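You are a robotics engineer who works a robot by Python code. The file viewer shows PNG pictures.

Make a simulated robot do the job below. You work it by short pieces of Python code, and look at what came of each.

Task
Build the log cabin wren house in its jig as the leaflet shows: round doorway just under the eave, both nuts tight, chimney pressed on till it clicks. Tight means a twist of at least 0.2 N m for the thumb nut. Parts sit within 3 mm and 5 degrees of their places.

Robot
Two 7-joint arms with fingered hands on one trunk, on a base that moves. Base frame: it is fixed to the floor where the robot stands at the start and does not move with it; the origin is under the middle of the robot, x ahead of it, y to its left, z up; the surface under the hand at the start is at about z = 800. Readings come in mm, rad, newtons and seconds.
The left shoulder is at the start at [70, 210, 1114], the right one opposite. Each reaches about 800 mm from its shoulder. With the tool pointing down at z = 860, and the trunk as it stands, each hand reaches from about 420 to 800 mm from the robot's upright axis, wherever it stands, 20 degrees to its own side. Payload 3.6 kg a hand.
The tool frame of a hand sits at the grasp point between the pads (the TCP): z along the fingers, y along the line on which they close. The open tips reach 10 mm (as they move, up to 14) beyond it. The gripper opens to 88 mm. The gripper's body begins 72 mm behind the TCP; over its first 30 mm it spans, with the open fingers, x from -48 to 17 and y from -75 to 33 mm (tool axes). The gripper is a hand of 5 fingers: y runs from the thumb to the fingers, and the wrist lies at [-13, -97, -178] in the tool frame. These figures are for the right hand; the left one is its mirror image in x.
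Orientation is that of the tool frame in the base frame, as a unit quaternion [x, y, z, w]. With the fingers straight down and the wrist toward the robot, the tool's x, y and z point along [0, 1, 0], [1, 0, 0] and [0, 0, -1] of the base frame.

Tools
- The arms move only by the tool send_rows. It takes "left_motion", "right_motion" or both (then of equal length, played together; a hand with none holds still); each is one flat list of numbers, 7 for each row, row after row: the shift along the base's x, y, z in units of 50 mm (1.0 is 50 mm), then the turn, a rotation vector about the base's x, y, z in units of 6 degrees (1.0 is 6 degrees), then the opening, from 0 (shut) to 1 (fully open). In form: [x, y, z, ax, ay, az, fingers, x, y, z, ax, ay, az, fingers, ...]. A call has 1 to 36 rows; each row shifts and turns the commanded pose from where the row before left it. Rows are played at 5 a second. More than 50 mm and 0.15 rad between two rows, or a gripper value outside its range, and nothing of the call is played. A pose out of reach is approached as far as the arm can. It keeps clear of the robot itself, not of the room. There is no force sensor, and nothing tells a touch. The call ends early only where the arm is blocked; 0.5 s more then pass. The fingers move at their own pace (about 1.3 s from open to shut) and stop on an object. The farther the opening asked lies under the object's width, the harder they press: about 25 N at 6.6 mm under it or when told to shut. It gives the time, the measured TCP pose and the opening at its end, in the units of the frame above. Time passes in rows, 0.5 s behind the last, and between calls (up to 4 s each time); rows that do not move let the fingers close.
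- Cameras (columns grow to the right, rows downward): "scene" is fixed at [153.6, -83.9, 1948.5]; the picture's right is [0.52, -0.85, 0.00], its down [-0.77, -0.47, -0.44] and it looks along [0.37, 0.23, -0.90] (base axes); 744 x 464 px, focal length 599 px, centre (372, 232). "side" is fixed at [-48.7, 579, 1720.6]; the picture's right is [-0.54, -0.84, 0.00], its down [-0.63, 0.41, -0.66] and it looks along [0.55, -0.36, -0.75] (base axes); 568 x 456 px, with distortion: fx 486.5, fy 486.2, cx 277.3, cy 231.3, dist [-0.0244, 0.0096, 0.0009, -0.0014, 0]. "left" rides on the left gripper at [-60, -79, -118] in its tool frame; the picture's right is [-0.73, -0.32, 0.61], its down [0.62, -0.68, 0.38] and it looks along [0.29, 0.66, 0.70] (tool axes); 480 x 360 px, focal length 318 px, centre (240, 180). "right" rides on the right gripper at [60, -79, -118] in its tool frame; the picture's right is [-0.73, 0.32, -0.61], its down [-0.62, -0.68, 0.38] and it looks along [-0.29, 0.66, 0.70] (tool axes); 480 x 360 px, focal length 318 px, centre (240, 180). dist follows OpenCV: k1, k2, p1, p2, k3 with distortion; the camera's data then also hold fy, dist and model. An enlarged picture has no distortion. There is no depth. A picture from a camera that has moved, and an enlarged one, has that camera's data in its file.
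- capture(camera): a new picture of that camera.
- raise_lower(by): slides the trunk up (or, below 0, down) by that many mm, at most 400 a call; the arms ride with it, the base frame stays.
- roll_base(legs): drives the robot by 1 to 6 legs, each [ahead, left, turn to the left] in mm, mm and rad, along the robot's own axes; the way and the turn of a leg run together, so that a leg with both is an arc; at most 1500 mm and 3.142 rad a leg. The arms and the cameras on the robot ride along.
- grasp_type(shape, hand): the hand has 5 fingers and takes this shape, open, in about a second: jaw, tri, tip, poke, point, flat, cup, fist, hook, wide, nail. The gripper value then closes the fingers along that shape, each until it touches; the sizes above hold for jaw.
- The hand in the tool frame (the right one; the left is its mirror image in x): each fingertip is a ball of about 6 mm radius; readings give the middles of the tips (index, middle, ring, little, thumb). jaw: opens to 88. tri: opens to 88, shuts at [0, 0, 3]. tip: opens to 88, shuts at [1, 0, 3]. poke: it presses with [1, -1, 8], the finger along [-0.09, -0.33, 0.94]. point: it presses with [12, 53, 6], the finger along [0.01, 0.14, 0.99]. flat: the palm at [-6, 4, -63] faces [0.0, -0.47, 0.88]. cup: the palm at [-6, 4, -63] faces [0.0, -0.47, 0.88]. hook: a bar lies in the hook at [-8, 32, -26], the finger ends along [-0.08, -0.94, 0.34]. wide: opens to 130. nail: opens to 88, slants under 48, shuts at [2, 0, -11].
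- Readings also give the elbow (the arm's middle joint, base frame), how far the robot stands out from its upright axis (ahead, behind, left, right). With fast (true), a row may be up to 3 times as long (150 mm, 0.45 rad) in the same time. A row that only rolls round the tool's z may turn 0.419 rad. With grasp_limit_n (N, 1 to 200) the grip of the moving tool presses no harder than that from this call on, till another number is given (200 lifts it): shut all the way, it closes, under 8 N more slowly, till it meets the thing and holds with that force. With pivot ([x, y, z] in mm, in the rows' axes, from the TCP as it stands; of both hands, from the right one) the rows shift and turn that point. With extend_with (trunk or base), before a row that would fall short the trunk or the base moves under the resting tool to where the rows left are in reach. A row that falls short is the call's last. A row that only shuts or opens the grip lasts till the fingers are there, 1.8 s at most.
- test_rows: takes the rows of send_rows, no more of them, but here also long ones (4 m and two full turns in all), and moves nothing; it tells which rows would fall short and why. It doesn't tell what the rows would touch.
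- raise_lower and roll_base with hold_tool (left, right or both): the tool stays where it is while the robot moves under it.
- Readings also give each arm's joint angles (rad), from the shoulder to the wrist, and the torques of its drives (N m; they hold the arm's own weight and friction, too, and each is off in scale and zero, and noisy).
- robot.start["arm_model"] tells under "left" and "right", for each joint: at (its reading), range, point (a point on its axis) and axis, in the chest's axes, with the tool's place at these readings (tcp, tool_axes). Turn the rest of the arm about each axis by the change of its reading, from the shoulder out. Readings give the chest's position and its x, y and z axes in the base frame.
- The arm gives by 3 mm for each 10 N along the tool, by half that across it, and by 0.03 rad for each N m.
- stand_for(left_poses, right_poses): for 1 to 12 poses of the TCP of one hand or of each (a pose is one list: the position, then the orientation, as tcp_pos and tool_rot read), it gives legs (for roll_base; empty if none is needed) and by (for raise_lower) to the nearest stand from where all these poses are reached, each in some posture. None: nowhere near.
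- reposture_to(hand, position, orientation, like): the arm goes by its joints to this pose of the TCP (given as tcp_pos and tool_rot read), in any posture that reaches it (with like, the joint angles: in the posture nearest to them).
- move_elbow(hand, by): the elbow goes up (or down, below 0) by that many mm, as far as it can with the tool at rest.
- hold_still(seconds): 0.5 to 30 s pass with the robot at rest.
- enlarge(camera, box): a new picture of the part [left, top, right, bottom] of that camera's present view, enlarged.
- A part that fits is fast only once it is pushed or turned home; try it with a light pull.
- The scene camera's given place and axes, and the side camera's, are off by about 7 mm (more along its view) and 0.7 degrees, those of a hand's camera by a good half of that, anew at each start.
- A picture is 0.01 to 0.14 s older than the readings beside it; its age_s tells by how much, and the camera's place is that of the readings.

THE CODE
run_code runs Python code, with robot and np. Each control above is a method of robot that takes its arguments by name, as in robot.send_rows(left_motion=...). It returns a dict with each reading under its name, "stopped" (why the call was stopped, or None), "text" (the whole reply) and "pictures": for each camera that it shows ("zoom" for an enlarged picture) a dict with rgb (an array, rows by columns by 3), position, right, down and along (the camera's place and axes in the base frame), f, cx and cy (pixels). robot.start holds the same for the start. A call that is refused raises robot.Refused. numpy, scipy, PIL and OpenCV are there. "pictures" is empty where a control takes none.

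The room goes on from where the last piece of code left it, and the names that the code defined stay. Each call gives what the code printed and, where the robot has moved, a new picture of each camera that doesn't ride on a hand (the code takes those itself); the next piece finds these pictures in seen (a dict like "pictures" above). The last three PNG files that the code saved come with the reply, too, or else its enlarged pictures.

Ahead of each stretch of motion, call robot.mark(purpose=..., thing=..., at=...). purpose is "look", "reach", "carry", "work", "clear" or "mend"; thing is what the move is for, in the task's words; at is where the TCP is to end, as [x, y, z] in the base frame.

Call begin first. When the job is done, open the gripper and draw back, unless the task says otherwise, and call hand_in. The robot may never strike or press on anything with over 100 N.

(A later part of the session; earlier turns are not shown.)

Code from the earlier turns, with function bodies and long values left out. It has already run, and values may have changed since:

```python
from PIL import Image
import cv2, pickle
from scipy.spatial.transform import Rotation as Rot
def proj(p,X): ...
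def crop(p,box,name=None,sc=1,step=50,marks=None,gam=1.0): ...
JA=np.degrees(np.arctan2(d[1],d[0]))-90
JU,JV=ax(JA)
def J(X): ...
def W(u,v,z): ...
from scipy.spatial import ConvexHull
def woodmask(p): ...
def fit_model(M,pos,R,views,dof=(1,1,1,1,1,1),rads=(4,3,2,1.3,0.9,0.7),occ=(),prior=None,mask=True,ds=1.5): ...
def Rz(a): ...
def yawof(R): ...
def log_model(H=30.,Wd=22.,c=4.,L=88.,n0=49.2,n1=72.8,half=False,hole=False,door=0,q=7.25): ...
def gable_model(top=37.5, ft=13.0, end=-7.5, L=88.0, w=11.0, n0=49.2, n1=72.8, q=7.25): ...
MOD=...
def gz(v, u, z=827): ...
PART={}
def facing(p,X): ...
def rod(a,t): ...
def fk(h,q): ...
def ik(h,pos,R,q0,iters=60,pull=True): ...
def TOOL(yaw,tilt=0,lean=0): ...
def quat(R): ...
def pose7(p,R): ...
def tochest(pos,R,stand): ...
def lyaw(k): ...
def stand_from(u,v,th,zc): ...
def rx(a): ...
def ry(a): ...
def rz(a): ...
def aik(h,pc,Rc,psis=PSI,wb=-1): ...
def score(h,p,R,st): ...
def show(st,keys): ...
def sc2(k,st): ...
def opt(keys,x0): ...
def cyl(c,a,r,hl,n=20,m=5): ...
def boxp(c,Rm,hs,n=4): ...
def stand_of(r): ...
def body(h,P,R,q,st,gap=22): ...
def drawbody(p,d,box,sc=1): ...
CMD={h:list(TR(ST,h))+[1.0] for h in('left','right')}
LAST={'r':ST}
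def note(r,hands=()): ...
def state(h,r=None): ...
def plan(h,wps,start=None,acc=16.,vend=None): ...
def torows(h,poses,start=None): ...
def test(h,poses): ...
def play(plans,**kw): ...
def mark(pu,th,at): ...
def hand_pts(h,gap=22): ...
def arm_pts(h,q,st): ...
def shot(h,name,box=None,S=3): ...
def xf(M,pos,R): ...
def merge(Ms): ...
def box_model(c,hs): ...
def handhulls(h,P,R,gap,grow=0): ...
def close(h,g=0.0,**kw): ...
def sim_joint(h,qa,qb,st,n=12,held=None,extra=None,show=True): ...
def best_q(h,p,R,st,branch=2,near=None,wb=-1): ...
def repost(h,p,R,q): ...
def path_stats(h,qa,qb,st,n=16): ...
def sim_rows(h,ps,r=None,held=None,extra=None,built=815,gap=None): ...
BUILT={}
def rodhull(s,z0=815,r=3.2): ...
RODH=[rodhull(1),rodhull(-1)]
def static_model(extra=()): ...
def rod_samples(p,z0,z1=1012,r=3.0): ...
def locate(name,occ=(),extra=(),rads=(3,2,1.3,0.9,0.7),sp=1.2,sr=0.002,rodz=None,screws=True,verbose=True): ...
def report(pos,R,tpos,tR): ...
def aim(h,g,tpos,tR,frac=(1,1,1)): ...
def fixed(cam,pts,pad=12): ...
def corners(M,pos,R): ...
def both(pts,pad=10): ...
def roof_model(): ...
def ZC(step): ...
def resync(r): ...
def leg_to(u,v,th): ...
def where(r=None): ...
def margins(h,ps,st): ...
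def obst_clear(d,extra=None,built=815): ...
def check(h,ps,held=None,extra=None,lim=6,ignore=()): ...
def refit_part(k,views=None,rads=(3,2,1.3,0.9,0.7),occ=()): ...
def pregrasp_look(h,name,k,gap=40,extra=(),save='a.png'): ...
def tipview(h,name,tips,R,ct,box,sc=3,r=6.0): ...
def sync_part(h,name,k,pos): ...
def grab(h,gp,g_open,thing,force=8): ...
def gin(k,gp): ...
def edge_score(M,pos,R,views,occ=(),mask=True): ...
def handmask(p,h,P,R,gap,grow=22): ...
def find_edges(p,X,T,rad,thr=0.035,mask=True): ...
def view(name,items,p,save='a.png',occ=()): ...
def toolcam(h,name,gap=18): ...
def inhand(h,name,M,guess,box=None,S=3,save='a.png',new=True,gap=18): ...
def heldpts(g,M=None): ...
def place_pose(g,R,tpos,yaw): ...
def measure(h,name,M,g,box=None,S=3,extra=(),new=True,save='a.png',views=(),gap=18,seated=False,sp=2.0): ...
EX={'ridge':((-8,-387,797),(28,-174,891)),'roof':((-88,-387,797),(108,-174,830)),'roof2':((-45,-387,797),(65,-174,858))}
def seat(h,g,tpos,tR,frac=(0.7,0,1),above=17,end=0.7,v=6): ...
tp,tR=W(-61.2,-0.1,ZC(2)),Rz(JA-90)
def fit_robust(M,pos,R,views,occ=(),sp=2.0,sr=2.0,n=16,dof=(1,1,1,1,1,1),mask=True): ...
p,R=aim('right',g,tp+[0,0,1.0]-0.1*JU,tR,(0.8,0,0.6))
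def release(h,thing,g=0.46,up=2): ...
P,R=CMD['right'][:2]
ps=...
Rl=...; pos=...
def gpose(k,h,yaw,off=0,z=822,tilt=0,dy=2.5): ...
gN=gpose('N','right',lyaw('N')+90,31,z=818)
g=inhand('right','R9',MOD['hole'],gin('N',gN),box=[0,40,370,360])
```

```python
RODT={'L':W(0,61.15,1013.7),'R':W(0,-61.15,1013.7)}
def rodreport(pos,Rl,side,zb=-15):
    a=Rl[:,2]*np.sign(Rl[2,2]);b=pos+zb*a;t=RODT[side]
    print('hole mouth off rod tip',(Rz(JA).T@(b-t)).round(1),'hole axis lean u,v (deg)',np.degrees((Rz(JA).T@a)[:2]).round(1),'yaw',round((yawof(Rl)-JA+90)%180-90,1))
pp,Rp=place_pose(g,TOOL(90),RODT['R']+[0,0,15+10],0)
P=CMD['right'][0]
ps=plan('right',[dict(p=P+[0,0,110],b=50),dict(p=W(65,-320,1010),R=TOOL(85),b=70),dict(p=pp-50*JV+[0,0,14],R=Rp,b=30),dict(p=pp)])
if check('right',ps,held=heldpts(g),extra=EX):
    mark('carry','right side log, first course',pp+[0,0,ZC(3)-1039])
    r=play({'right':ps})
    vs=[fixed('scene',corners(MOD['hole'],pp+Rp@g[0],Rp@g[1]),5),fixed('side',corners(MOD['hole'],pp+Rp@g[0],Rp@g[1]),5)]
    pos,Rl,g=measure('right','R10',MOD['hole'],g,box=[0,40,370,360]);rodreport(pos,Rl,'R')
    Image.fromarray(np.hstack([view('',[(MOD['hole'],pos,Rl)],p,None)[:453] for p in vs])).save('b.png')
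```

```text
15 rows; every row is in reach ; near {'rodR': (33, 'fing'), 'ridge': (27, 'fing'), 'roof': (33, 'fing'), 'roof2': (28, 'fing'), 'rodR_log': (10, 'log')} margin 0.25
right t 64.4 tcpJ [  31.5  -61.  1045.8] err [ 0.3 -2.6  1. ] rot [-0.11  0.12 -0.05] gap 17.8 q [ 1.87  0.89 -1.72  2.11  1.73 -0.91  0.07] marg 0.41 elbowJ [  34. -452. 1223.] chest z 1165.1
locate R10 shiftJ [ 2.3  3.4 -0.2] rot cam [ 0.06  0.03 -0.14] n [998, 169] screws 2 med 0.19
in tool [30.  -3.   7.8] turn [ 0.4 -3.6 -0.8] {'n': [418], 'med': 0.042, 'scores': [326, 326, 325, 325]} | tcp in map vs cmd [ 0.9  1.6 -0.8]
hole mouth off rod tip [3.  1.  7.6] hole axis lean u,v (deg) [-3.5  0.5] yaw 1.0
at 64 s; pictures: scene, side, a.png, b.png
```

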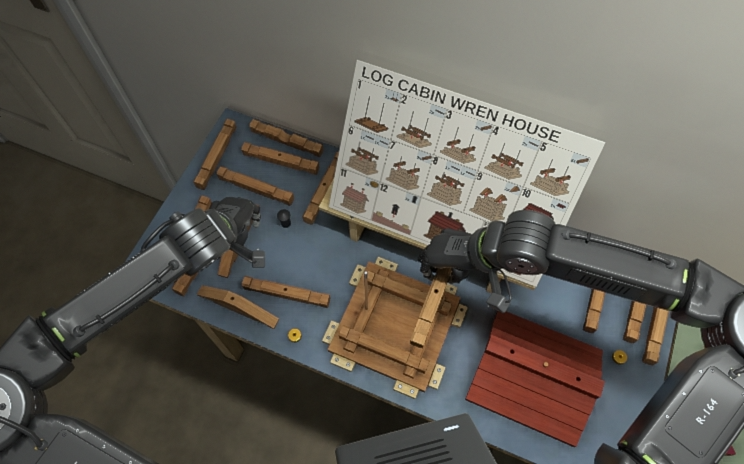

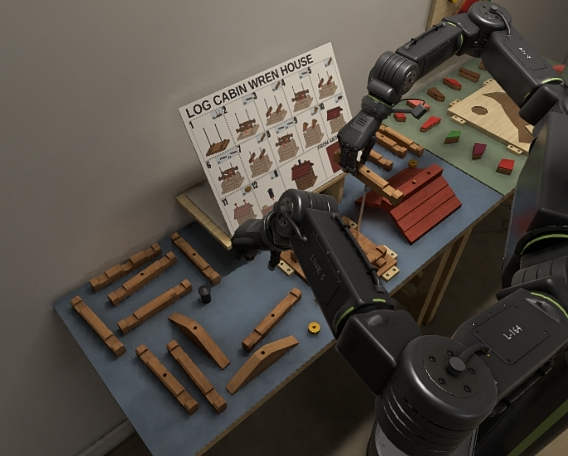

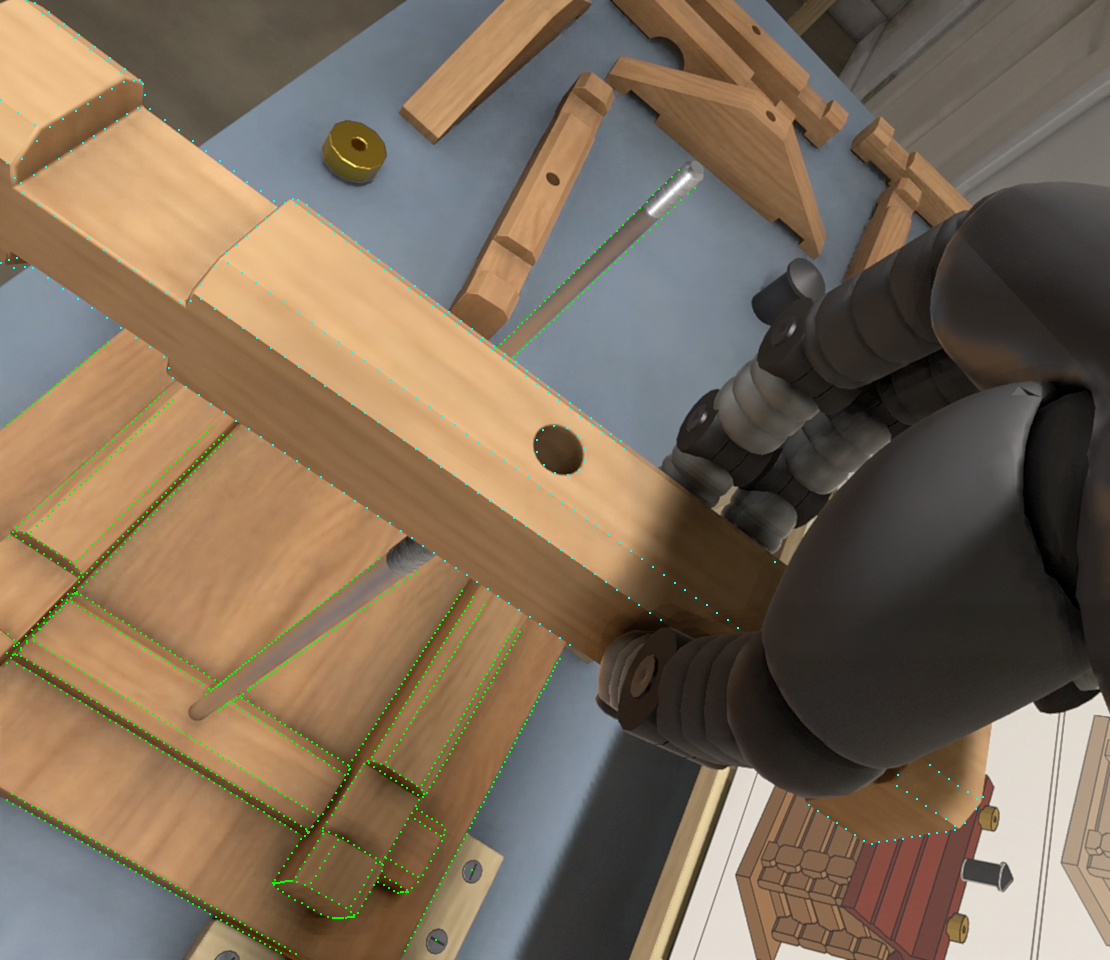

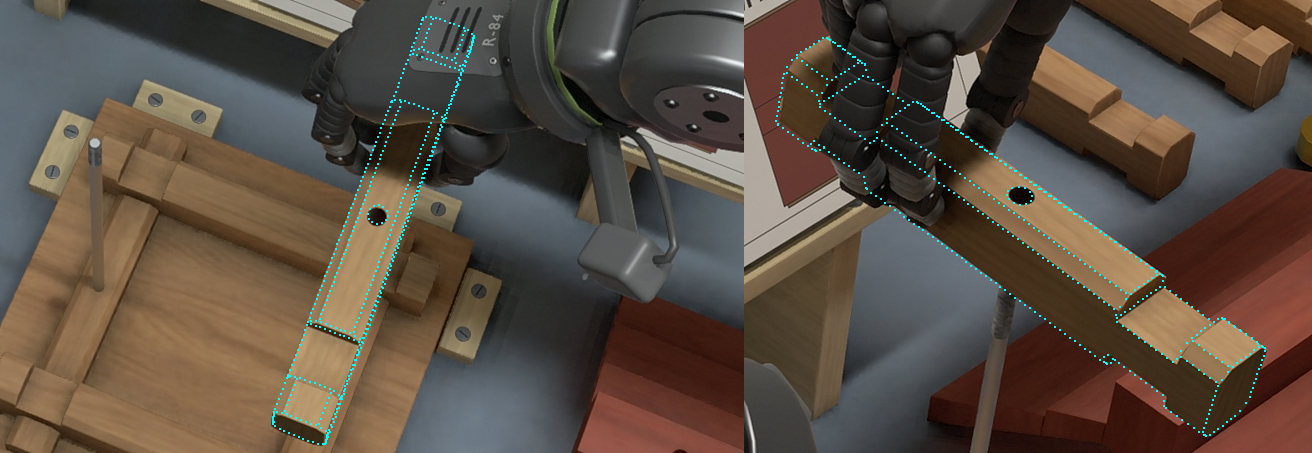

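```python
def measure2(h,name,M,g,box=None,seated=False,cams=('scene','side'),**kw):
    P,R=CMD[h][:2];c=corners(M,P+R@g[0],R@g[1]);vs=[]
    for cam in cams:
        p=fixed(cam,c,4);vs.append(p)
    pos,Rl,g=measure(h,name,M,g,box=box or ([0,40,370,360] if h=='right' else [110,40,480,360]),seated=seated,**kw)
    ims=[]
    occ=RODH+(static_model()['H'] if seated else [])+handhulls(h,*CMD[h][:2],18,1.0)
    for p in vs:
        im=view('',[(M,pos,Rl)],p,None,occ);ims.append(cv2.copyMakeBorder(im,0,464-im.shape[0],0,0,0))
    if ims: Image.fromarray(np.hstack(ims)).save('b.png')
    return pos,Rl,g
tR=Rz(JA)
p,R=aim('right',g,RODT['R']+[0,0,15+3],tR)
ps=plan('right',[dict(p=p,R=R,v=5)],acc=6);r=play({'right':ps})
pos,Rl,g=measure2('right','R11',MOD['hole'],g);rodreport(pos,Rl,'R')
```

```text
right t 65.8 tcpJ [  29.8  -61.4 1040.5] err [-0.7 -2.8  2.9] rot [-0.04  0.35  0.21] gap 17.8 q [ 1.84  0.9  -1.71  2.09  1.78 -0.89  0.06] marg 0.42 elbowJ [  36. -450. 1218.] chest z 1165.1
locate R11 shiftJ [ 2.4  2.4 -0.4] rot cam [ 0.04 -0.01 -0.17] n [1047, 169] screws 1 med 0.18
in tool [30.7 -2.5  7.6] turn [-0.1  0.3 -0.1] {'n': [423], 'med': 0.042, 'scores': [335, 335, 335, 335]} | tcp in map vs cmd [ 1.3 -0.2  1. ]
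hole mouth off rod tip [0.6 0.2 4.1] hole axis lean u,v (deg) [ 0.2 -0.2] yaw 0.3
at 66 s; pictures: scene, side, a.png, b.png
```

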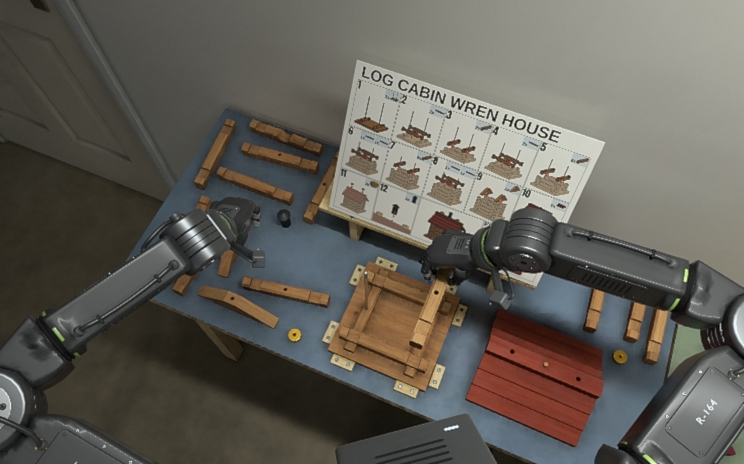

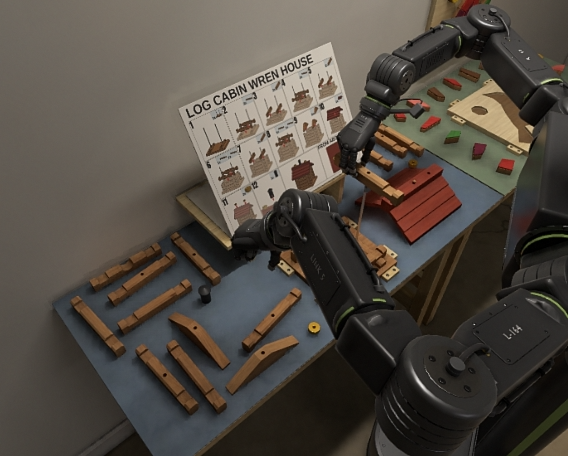

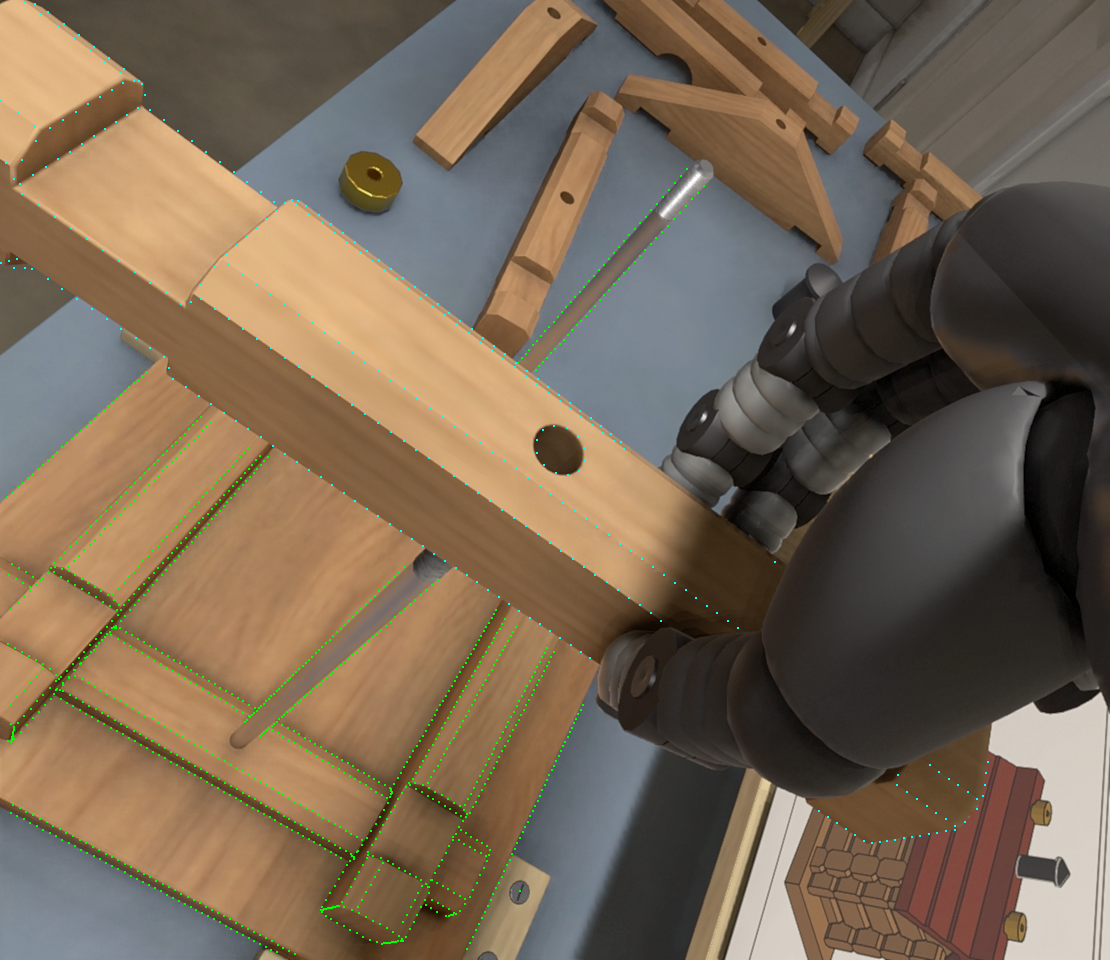

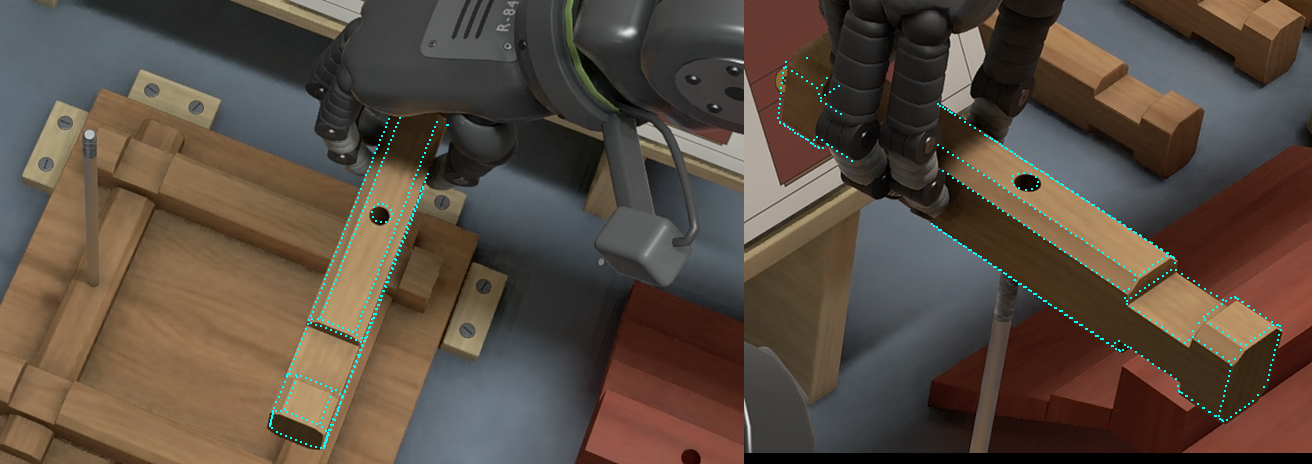

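```python
p,R=aim('right',g,RODT['R']+[0,0,15+1],tR)
ps=plan('right',[dict(p=p,R=R,v=6),dict(p=p-[0,0,17],v=8)],acc=6);r=play({'right':ps})
pos,Rl,g=measure2('right','R12',MOD['hole'],g,cams=('side',));rodreport(pos,Rl,'R')
```

```text
right t 67.0 tcpJ [  30.3  -64.2 1020.9] err [-0.8 -5.1  2.4] rot [ 0.21  0.52 -0.2 ] gap 17.9 q [ 1.8   0.91 -1.73  2.11  1.72 -0.86  0.08] marg 0.40 elbowJ [  34. -456. 1210.] chest z 1165.0
locate R12 shiftJ [ 3.5  2.3 -1. ] rot cam [ 0.08 -0.06 -0.07] n [1011, 143] screws 1 med 0.16
in tool [30.1 -1.7  7.7] turn [ 2.8 -1.   5.9] {'n': [395], 'med': 0.096, 'scores': [136, 132, 130, 128]} | tcp in map vs cmd [ 0.9 -1.6  1.1]
hole mouth off rod tip [  1.5  -1.7 -15.1] hole axis lean u,v (deg) [-0.8  3.3] yaw -5.6
at 67 s; pictures: scene, side, a.png, b.png
```

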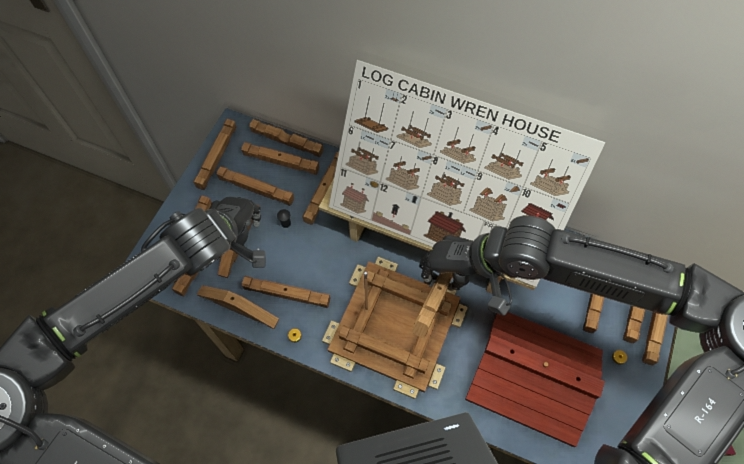

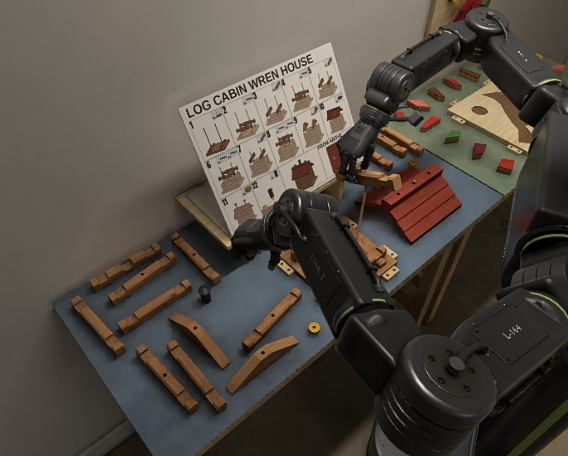

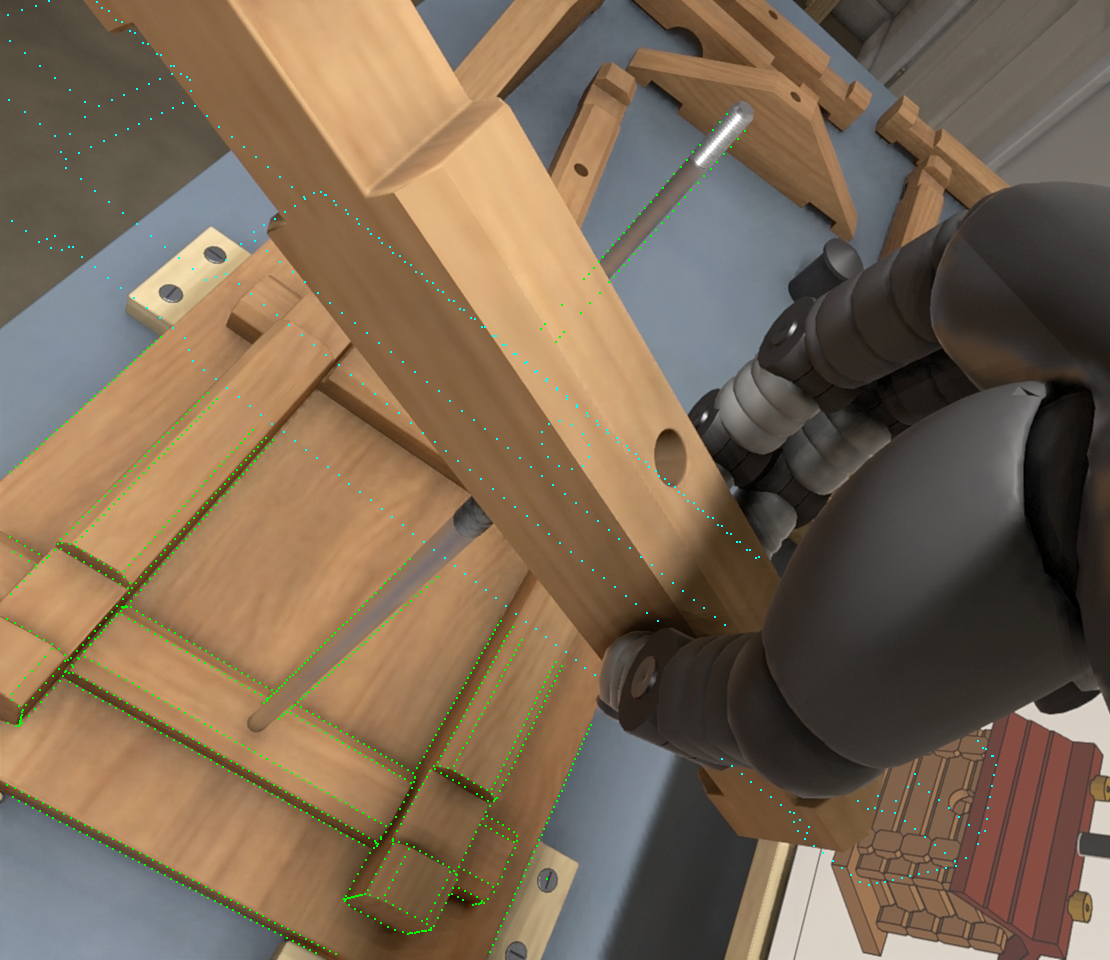

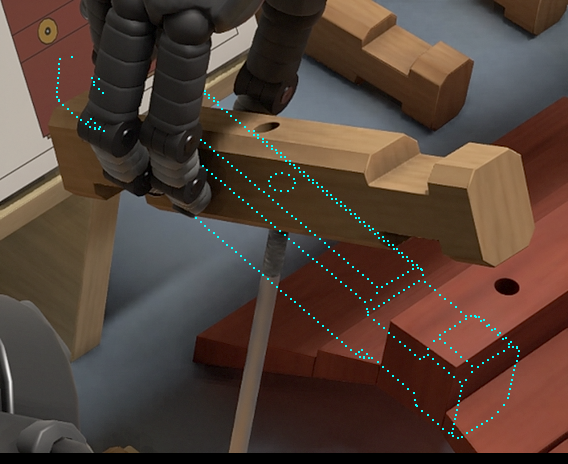

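```python
g0=(np.array([30.7,-2.5,7.6]),Rot.from_euler('y',-3.3,degrees=True).as_matrix()@gin('N',gN)[1])
def pitched(g,a,c=np.array([0,-2.5,3.])):
    T=Rot.from_euler('y',a,degrees=True).as_matrix();return (c+T@(g[0]-c),T@g[1])
p=toolcam('right','R12');P,R=CMD['right'][:2];best=[]
for a in(20,23,26,29,32,35):
    gg=pitched(g0,a);pos,Rl,info=fit_robust(MOD['hole'],P+R@gg[0],R@gg[1],[p],n=5);best.append((info['scores'][0],a,pos,Rl))
best.sort(key=lambda x:-x[0]);print([b[:2] for b in best]);pos,Rl=best[0][2:]
pos,Rl,g=measure2('right','R12',MOD['hole'],(R.T@(pos-P),R.T@Rl),new=False);rodreport(pos,Rl,'R')
print('rod tip in log frame',Rl.T@(RODT['R']-pos),Rl[:,0]@JU)
```

```text
[(272, 20), (271, 23), (271, 35), (269, 26), (269, 29), (269, 32)]
locate R12 shiftJ [ 3.5  2.3 -1. ] rot cam [ 0.06 -0.06 -0.06] n [1288, 144] screws 3 med 0.17
in tool [27.4 -1.8 -8.3] turn [-0.  -0.1  0.1] {'n': [348], 'med': 0.037, 'scores': [270, 269, 269, 269]} | tcp in map vs cmd [ 0.   0.1 -0. ]
hole mouth off rod tip [-2.1 -0.7  2.4] hole axis lean u,v (deg) [26.7 -1.5] yaw -1.8
rod tip in log frame [  2.928   0.702 -16.205] 0.8836848898408582
at 67 s; pictures: a.png, b.png
```

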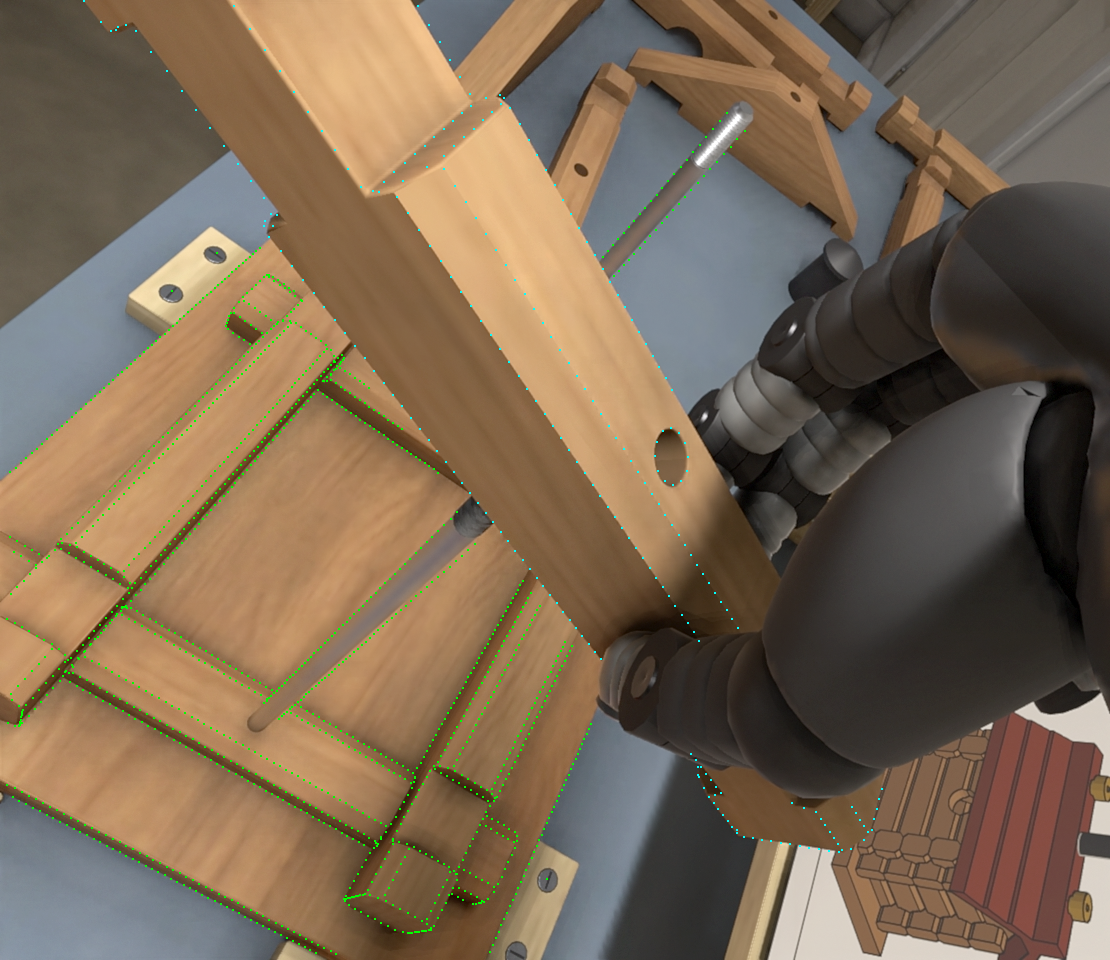

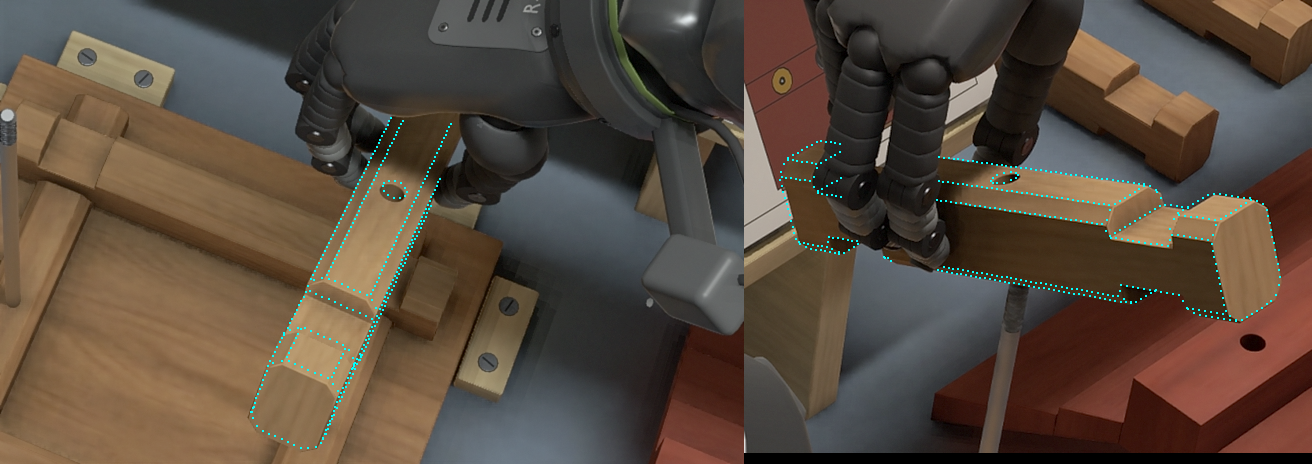

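```python
P,R=CMD['right'][:2];c=np.array([1,-2,3.])
X0=g[0]+g[1]@np.array([79.5,0,-14.5]);print(X0)
def fulcrum(a): 
    T=Rot.from_euler('y',a,degrees=True).as_matrix();return RODT['R']-R@(c+T@(X0-c))
p0=fulcrum(0);print(J(P),J(p0),J(fulcrum(-28)))
ps=plan('right',[dict(p=P+[0,0,22],b=12,v=25),dict(p=p0+[0,0,10],b=6,v=30),dict(p=p0,v=8)]+[dict(p=fulcrum(a),v=8,b=2) for a in(-7,-14,-21,-28)],acc=10)
if check('right',ps):
    mark('mend','right side log, first course',ps[-1][0])
    r=play({'right':ps})
    pos,Rl,g=measure2('right','R13',MOD['hole'],pitched(g,-27,c),sp=3);rodreport(pos,Rl,'R')
```

```text
[-38.732  -3.271  37.933]
[  32.013  -60.617 1019.566] [ -36.422  -57.766 1053.847] [ -49.474  -57.475 1031.828]
11 rows; every row is in reach ; near {'rodR': (22, 'fing')} margin 0.17
right t 69.8 tcpJ [ -53.4  -59.  1032.9] err [-4.  -1.6  1.1] rot [ 0.09  0.42 -0.09] gap 16.8 q [ 1.89  0.86 -1.75  2.36  1.55 -0.84  0.46] marg 0.16 elbowJ [  36. -445. 1231.] chest z 1168.0
locate R13 shiftJ [ 4.3  1.8 -0.3] rot cam [ 0.14 -0.11 -0.17] n [1009, 95] screws 0 med 0.17
in tool [29.5 -1.8  7.8] turn [ 1.4 -3.3  0.2] {'n': [434], 'med': 0.045, 'scores': [342, 341, 341, 341]} | tcp in map vs cmd [-1.1 -0.2 -0.4]
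hole mouth off rod tip [-80.2   2.1  -3.4] hole axis lean u,v (deg) [-2.5  0.1] yaw -1.7
at 70 s; pictures: scene, side, a.png, b.png
```

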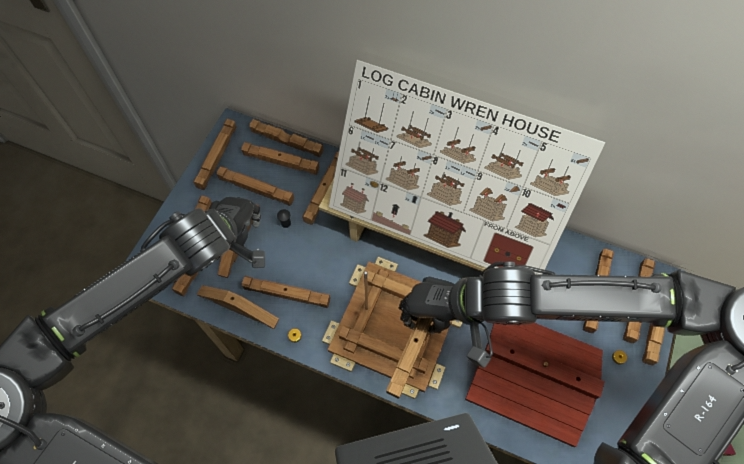

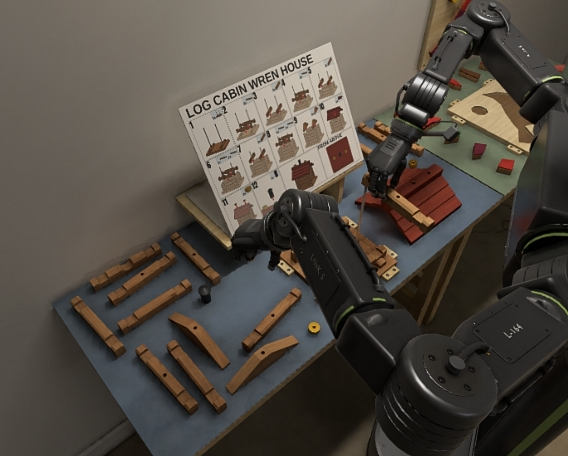

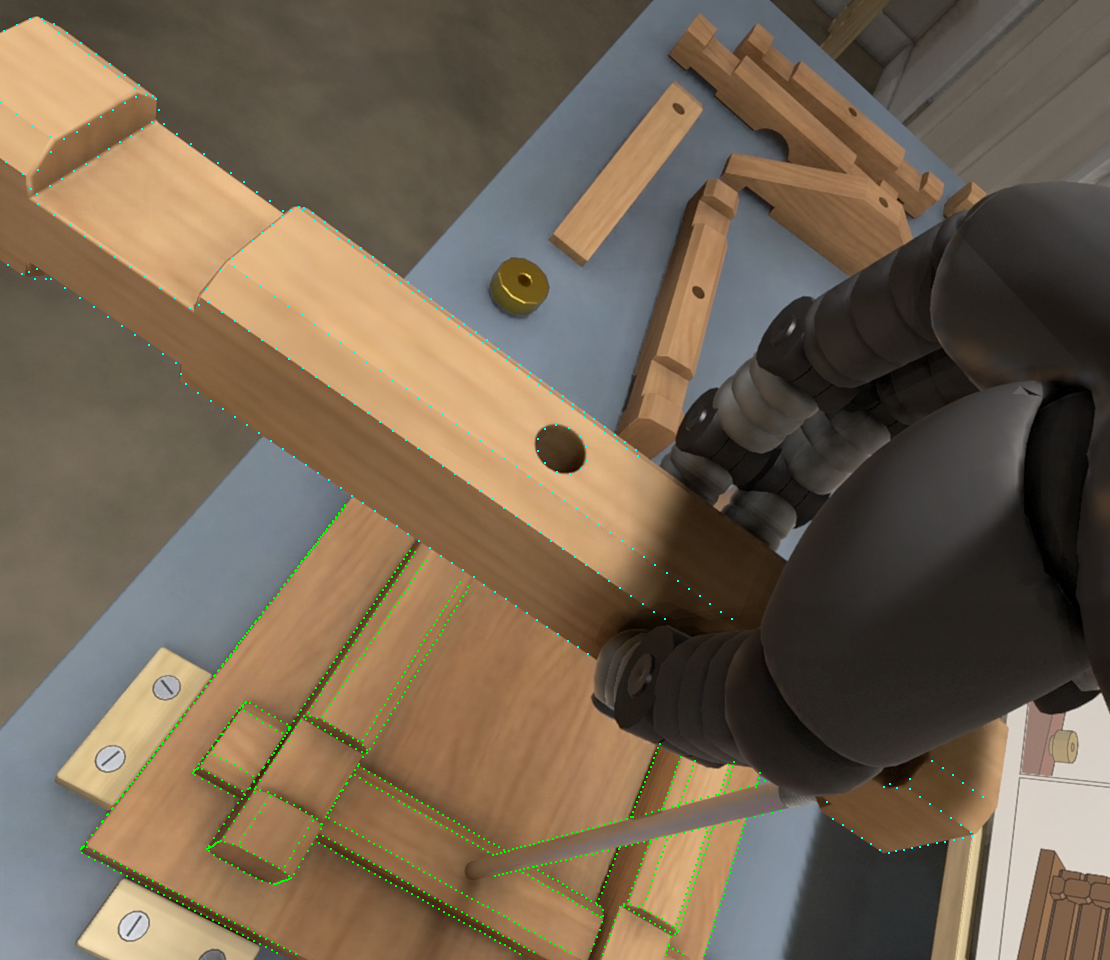

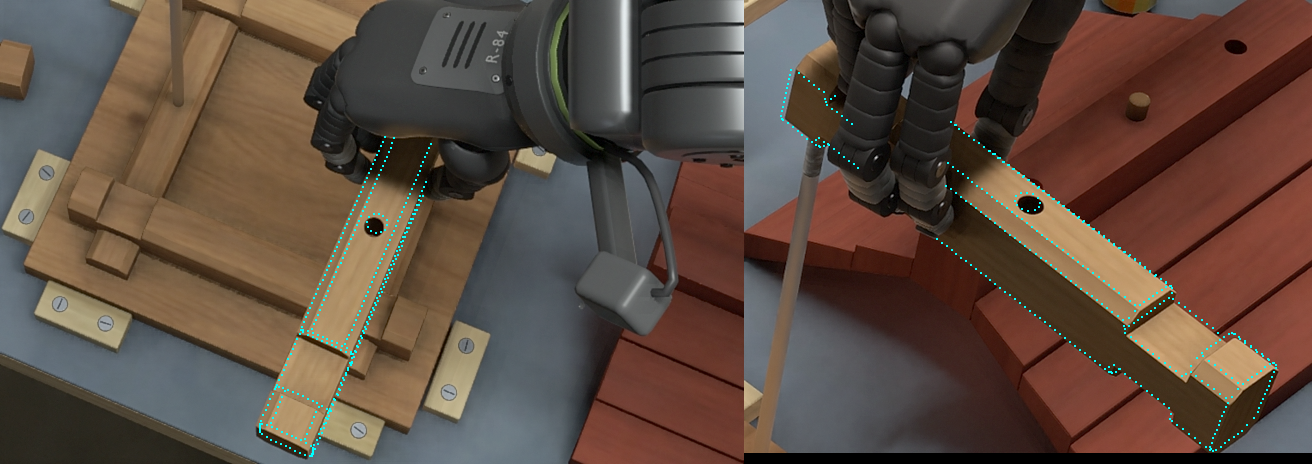

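```python
def measure2(h,name,M,g,box=None,seated=False,cams=('scene','side'),**kw):
    P,R=CMD[h][:2];c=corners(M,P+R@g[0],R@g[1]);vs=[fixed(cam,c,4) for cam in cams]
    pos,Rl,g=measure(h,name,M,g,box=box or ([0,40,370,360] if h=='right' else [110,40,480,360]),seated=seated,**kw)
    ims=[];occ=RODH+(static_model()['H'] if seated else [])+handhulls(h,*CMD[h][:2],18,2.0)
    for hh in('left','right'):
        d=body(hh,*CMD[hh][:2],np.array(LAST['r'][hh+'_joint angles']),stand_of(LAST['r']))
        occ+=[ConvexHull(d[k]).equations for k in('wrist','blk','fore','elbow','cam','brk')]
    for cam,p in zip(cams,vs):
        try:
            a,B,info=fit_model(M,pos,Rl,[p],dof=(1,1,0,0,0,0),rads=(2,1.3,0.9,0.7),occ=occ,prior=(3,1));print('  ',cam,'sees it off by',(Rz(JA).T@(a-pos))[:2].round(1),info)
        except Exception as e: print('  ',cam,'sees nothing')
        im=view('',[(M,pos,Rl)],p,None,occ);ims.append(cv2.copyMakeBorder(im,0,464-im.shape[0],0,0,0))
    if ims: Image.fromarray(np.hstack(ims)).save('b.png')
    return pos,Rl,g
def tipcheck(cams=('scene','side')):
    ims=[]
    for cam in cams:
        for s in 'LR':
            p=fixed(cam,RODT[s][None],30);u=proj(p,RODT[s])[0];k=p['f']/((RODT[s]-p['position'])@p['along'])
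            ims.append(cv2.resize(crop(p,[int(u[0])-30,int(u[1])-30,int(u[0])+30,int(u[1])+30],sc=5,step=0,marks=[u],gam=0.7),(300,300)))
    Image.fromarray(np.hstack(ims)).save('c.png')
p,R=aim('right',g,RODT['R']+[0,0,15+9],tR)
P=CMD['right'][0]
ps=plan('right',[dict(p=P+[0,0,22],b=12,v=25),dict(p=p+[0,0,26],R=R,b=8,v=30),dict(p=p,v=8)],acc=10)
mark('carry','right side log, first course',p+[0,0,ZC(3)-1038])
r=play({'right':ps})
pos,Rl,g=measure2('right','R14',MOD['hole'],g);rodreport(pos,Rl,'R');tipcheck()
```

```text
right t 72.2 tcpJ [  27.6  -60.6 1044.7] err [-2.9 -1.7  2.2] rot [-0.22 -0.09 -0.13] gap 15.9 q [ 1.83  0.89 -1.7   2.06  1.85 -0.91  0.  ] marg 0.45 elbowJ [  35. -453. 1215.] chest z 1164.8
locate R14 shiftJ [2.2 2.2 0.4] rot cam [ 0.06 -0.02 -0.22] n [1100, 170] screws 1 med 0.16
in tool [29.1 -3.2  6.5] turn [ 0.8  3.5 -1.5] {'n': [421], 'med': 0.044, 'scores': [330, 328, 328, 328]} | tcp in map vs cmd [-1.6  1.2  0.1]
   scene sees it off by [-1.5  0. ] {'n': [500], 'med': 0.202}
   side sees it off by [-1.1 -0.1] {'n': [604], 'med': 0.2}
hole mouth off rod tip [-1.5 -0.5 10.3] hole axis lean u,v (deg) [3.3 0.8] yaw 1.8
at 72 s; pictures: scene, side, a.png, b.png, c.png
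```

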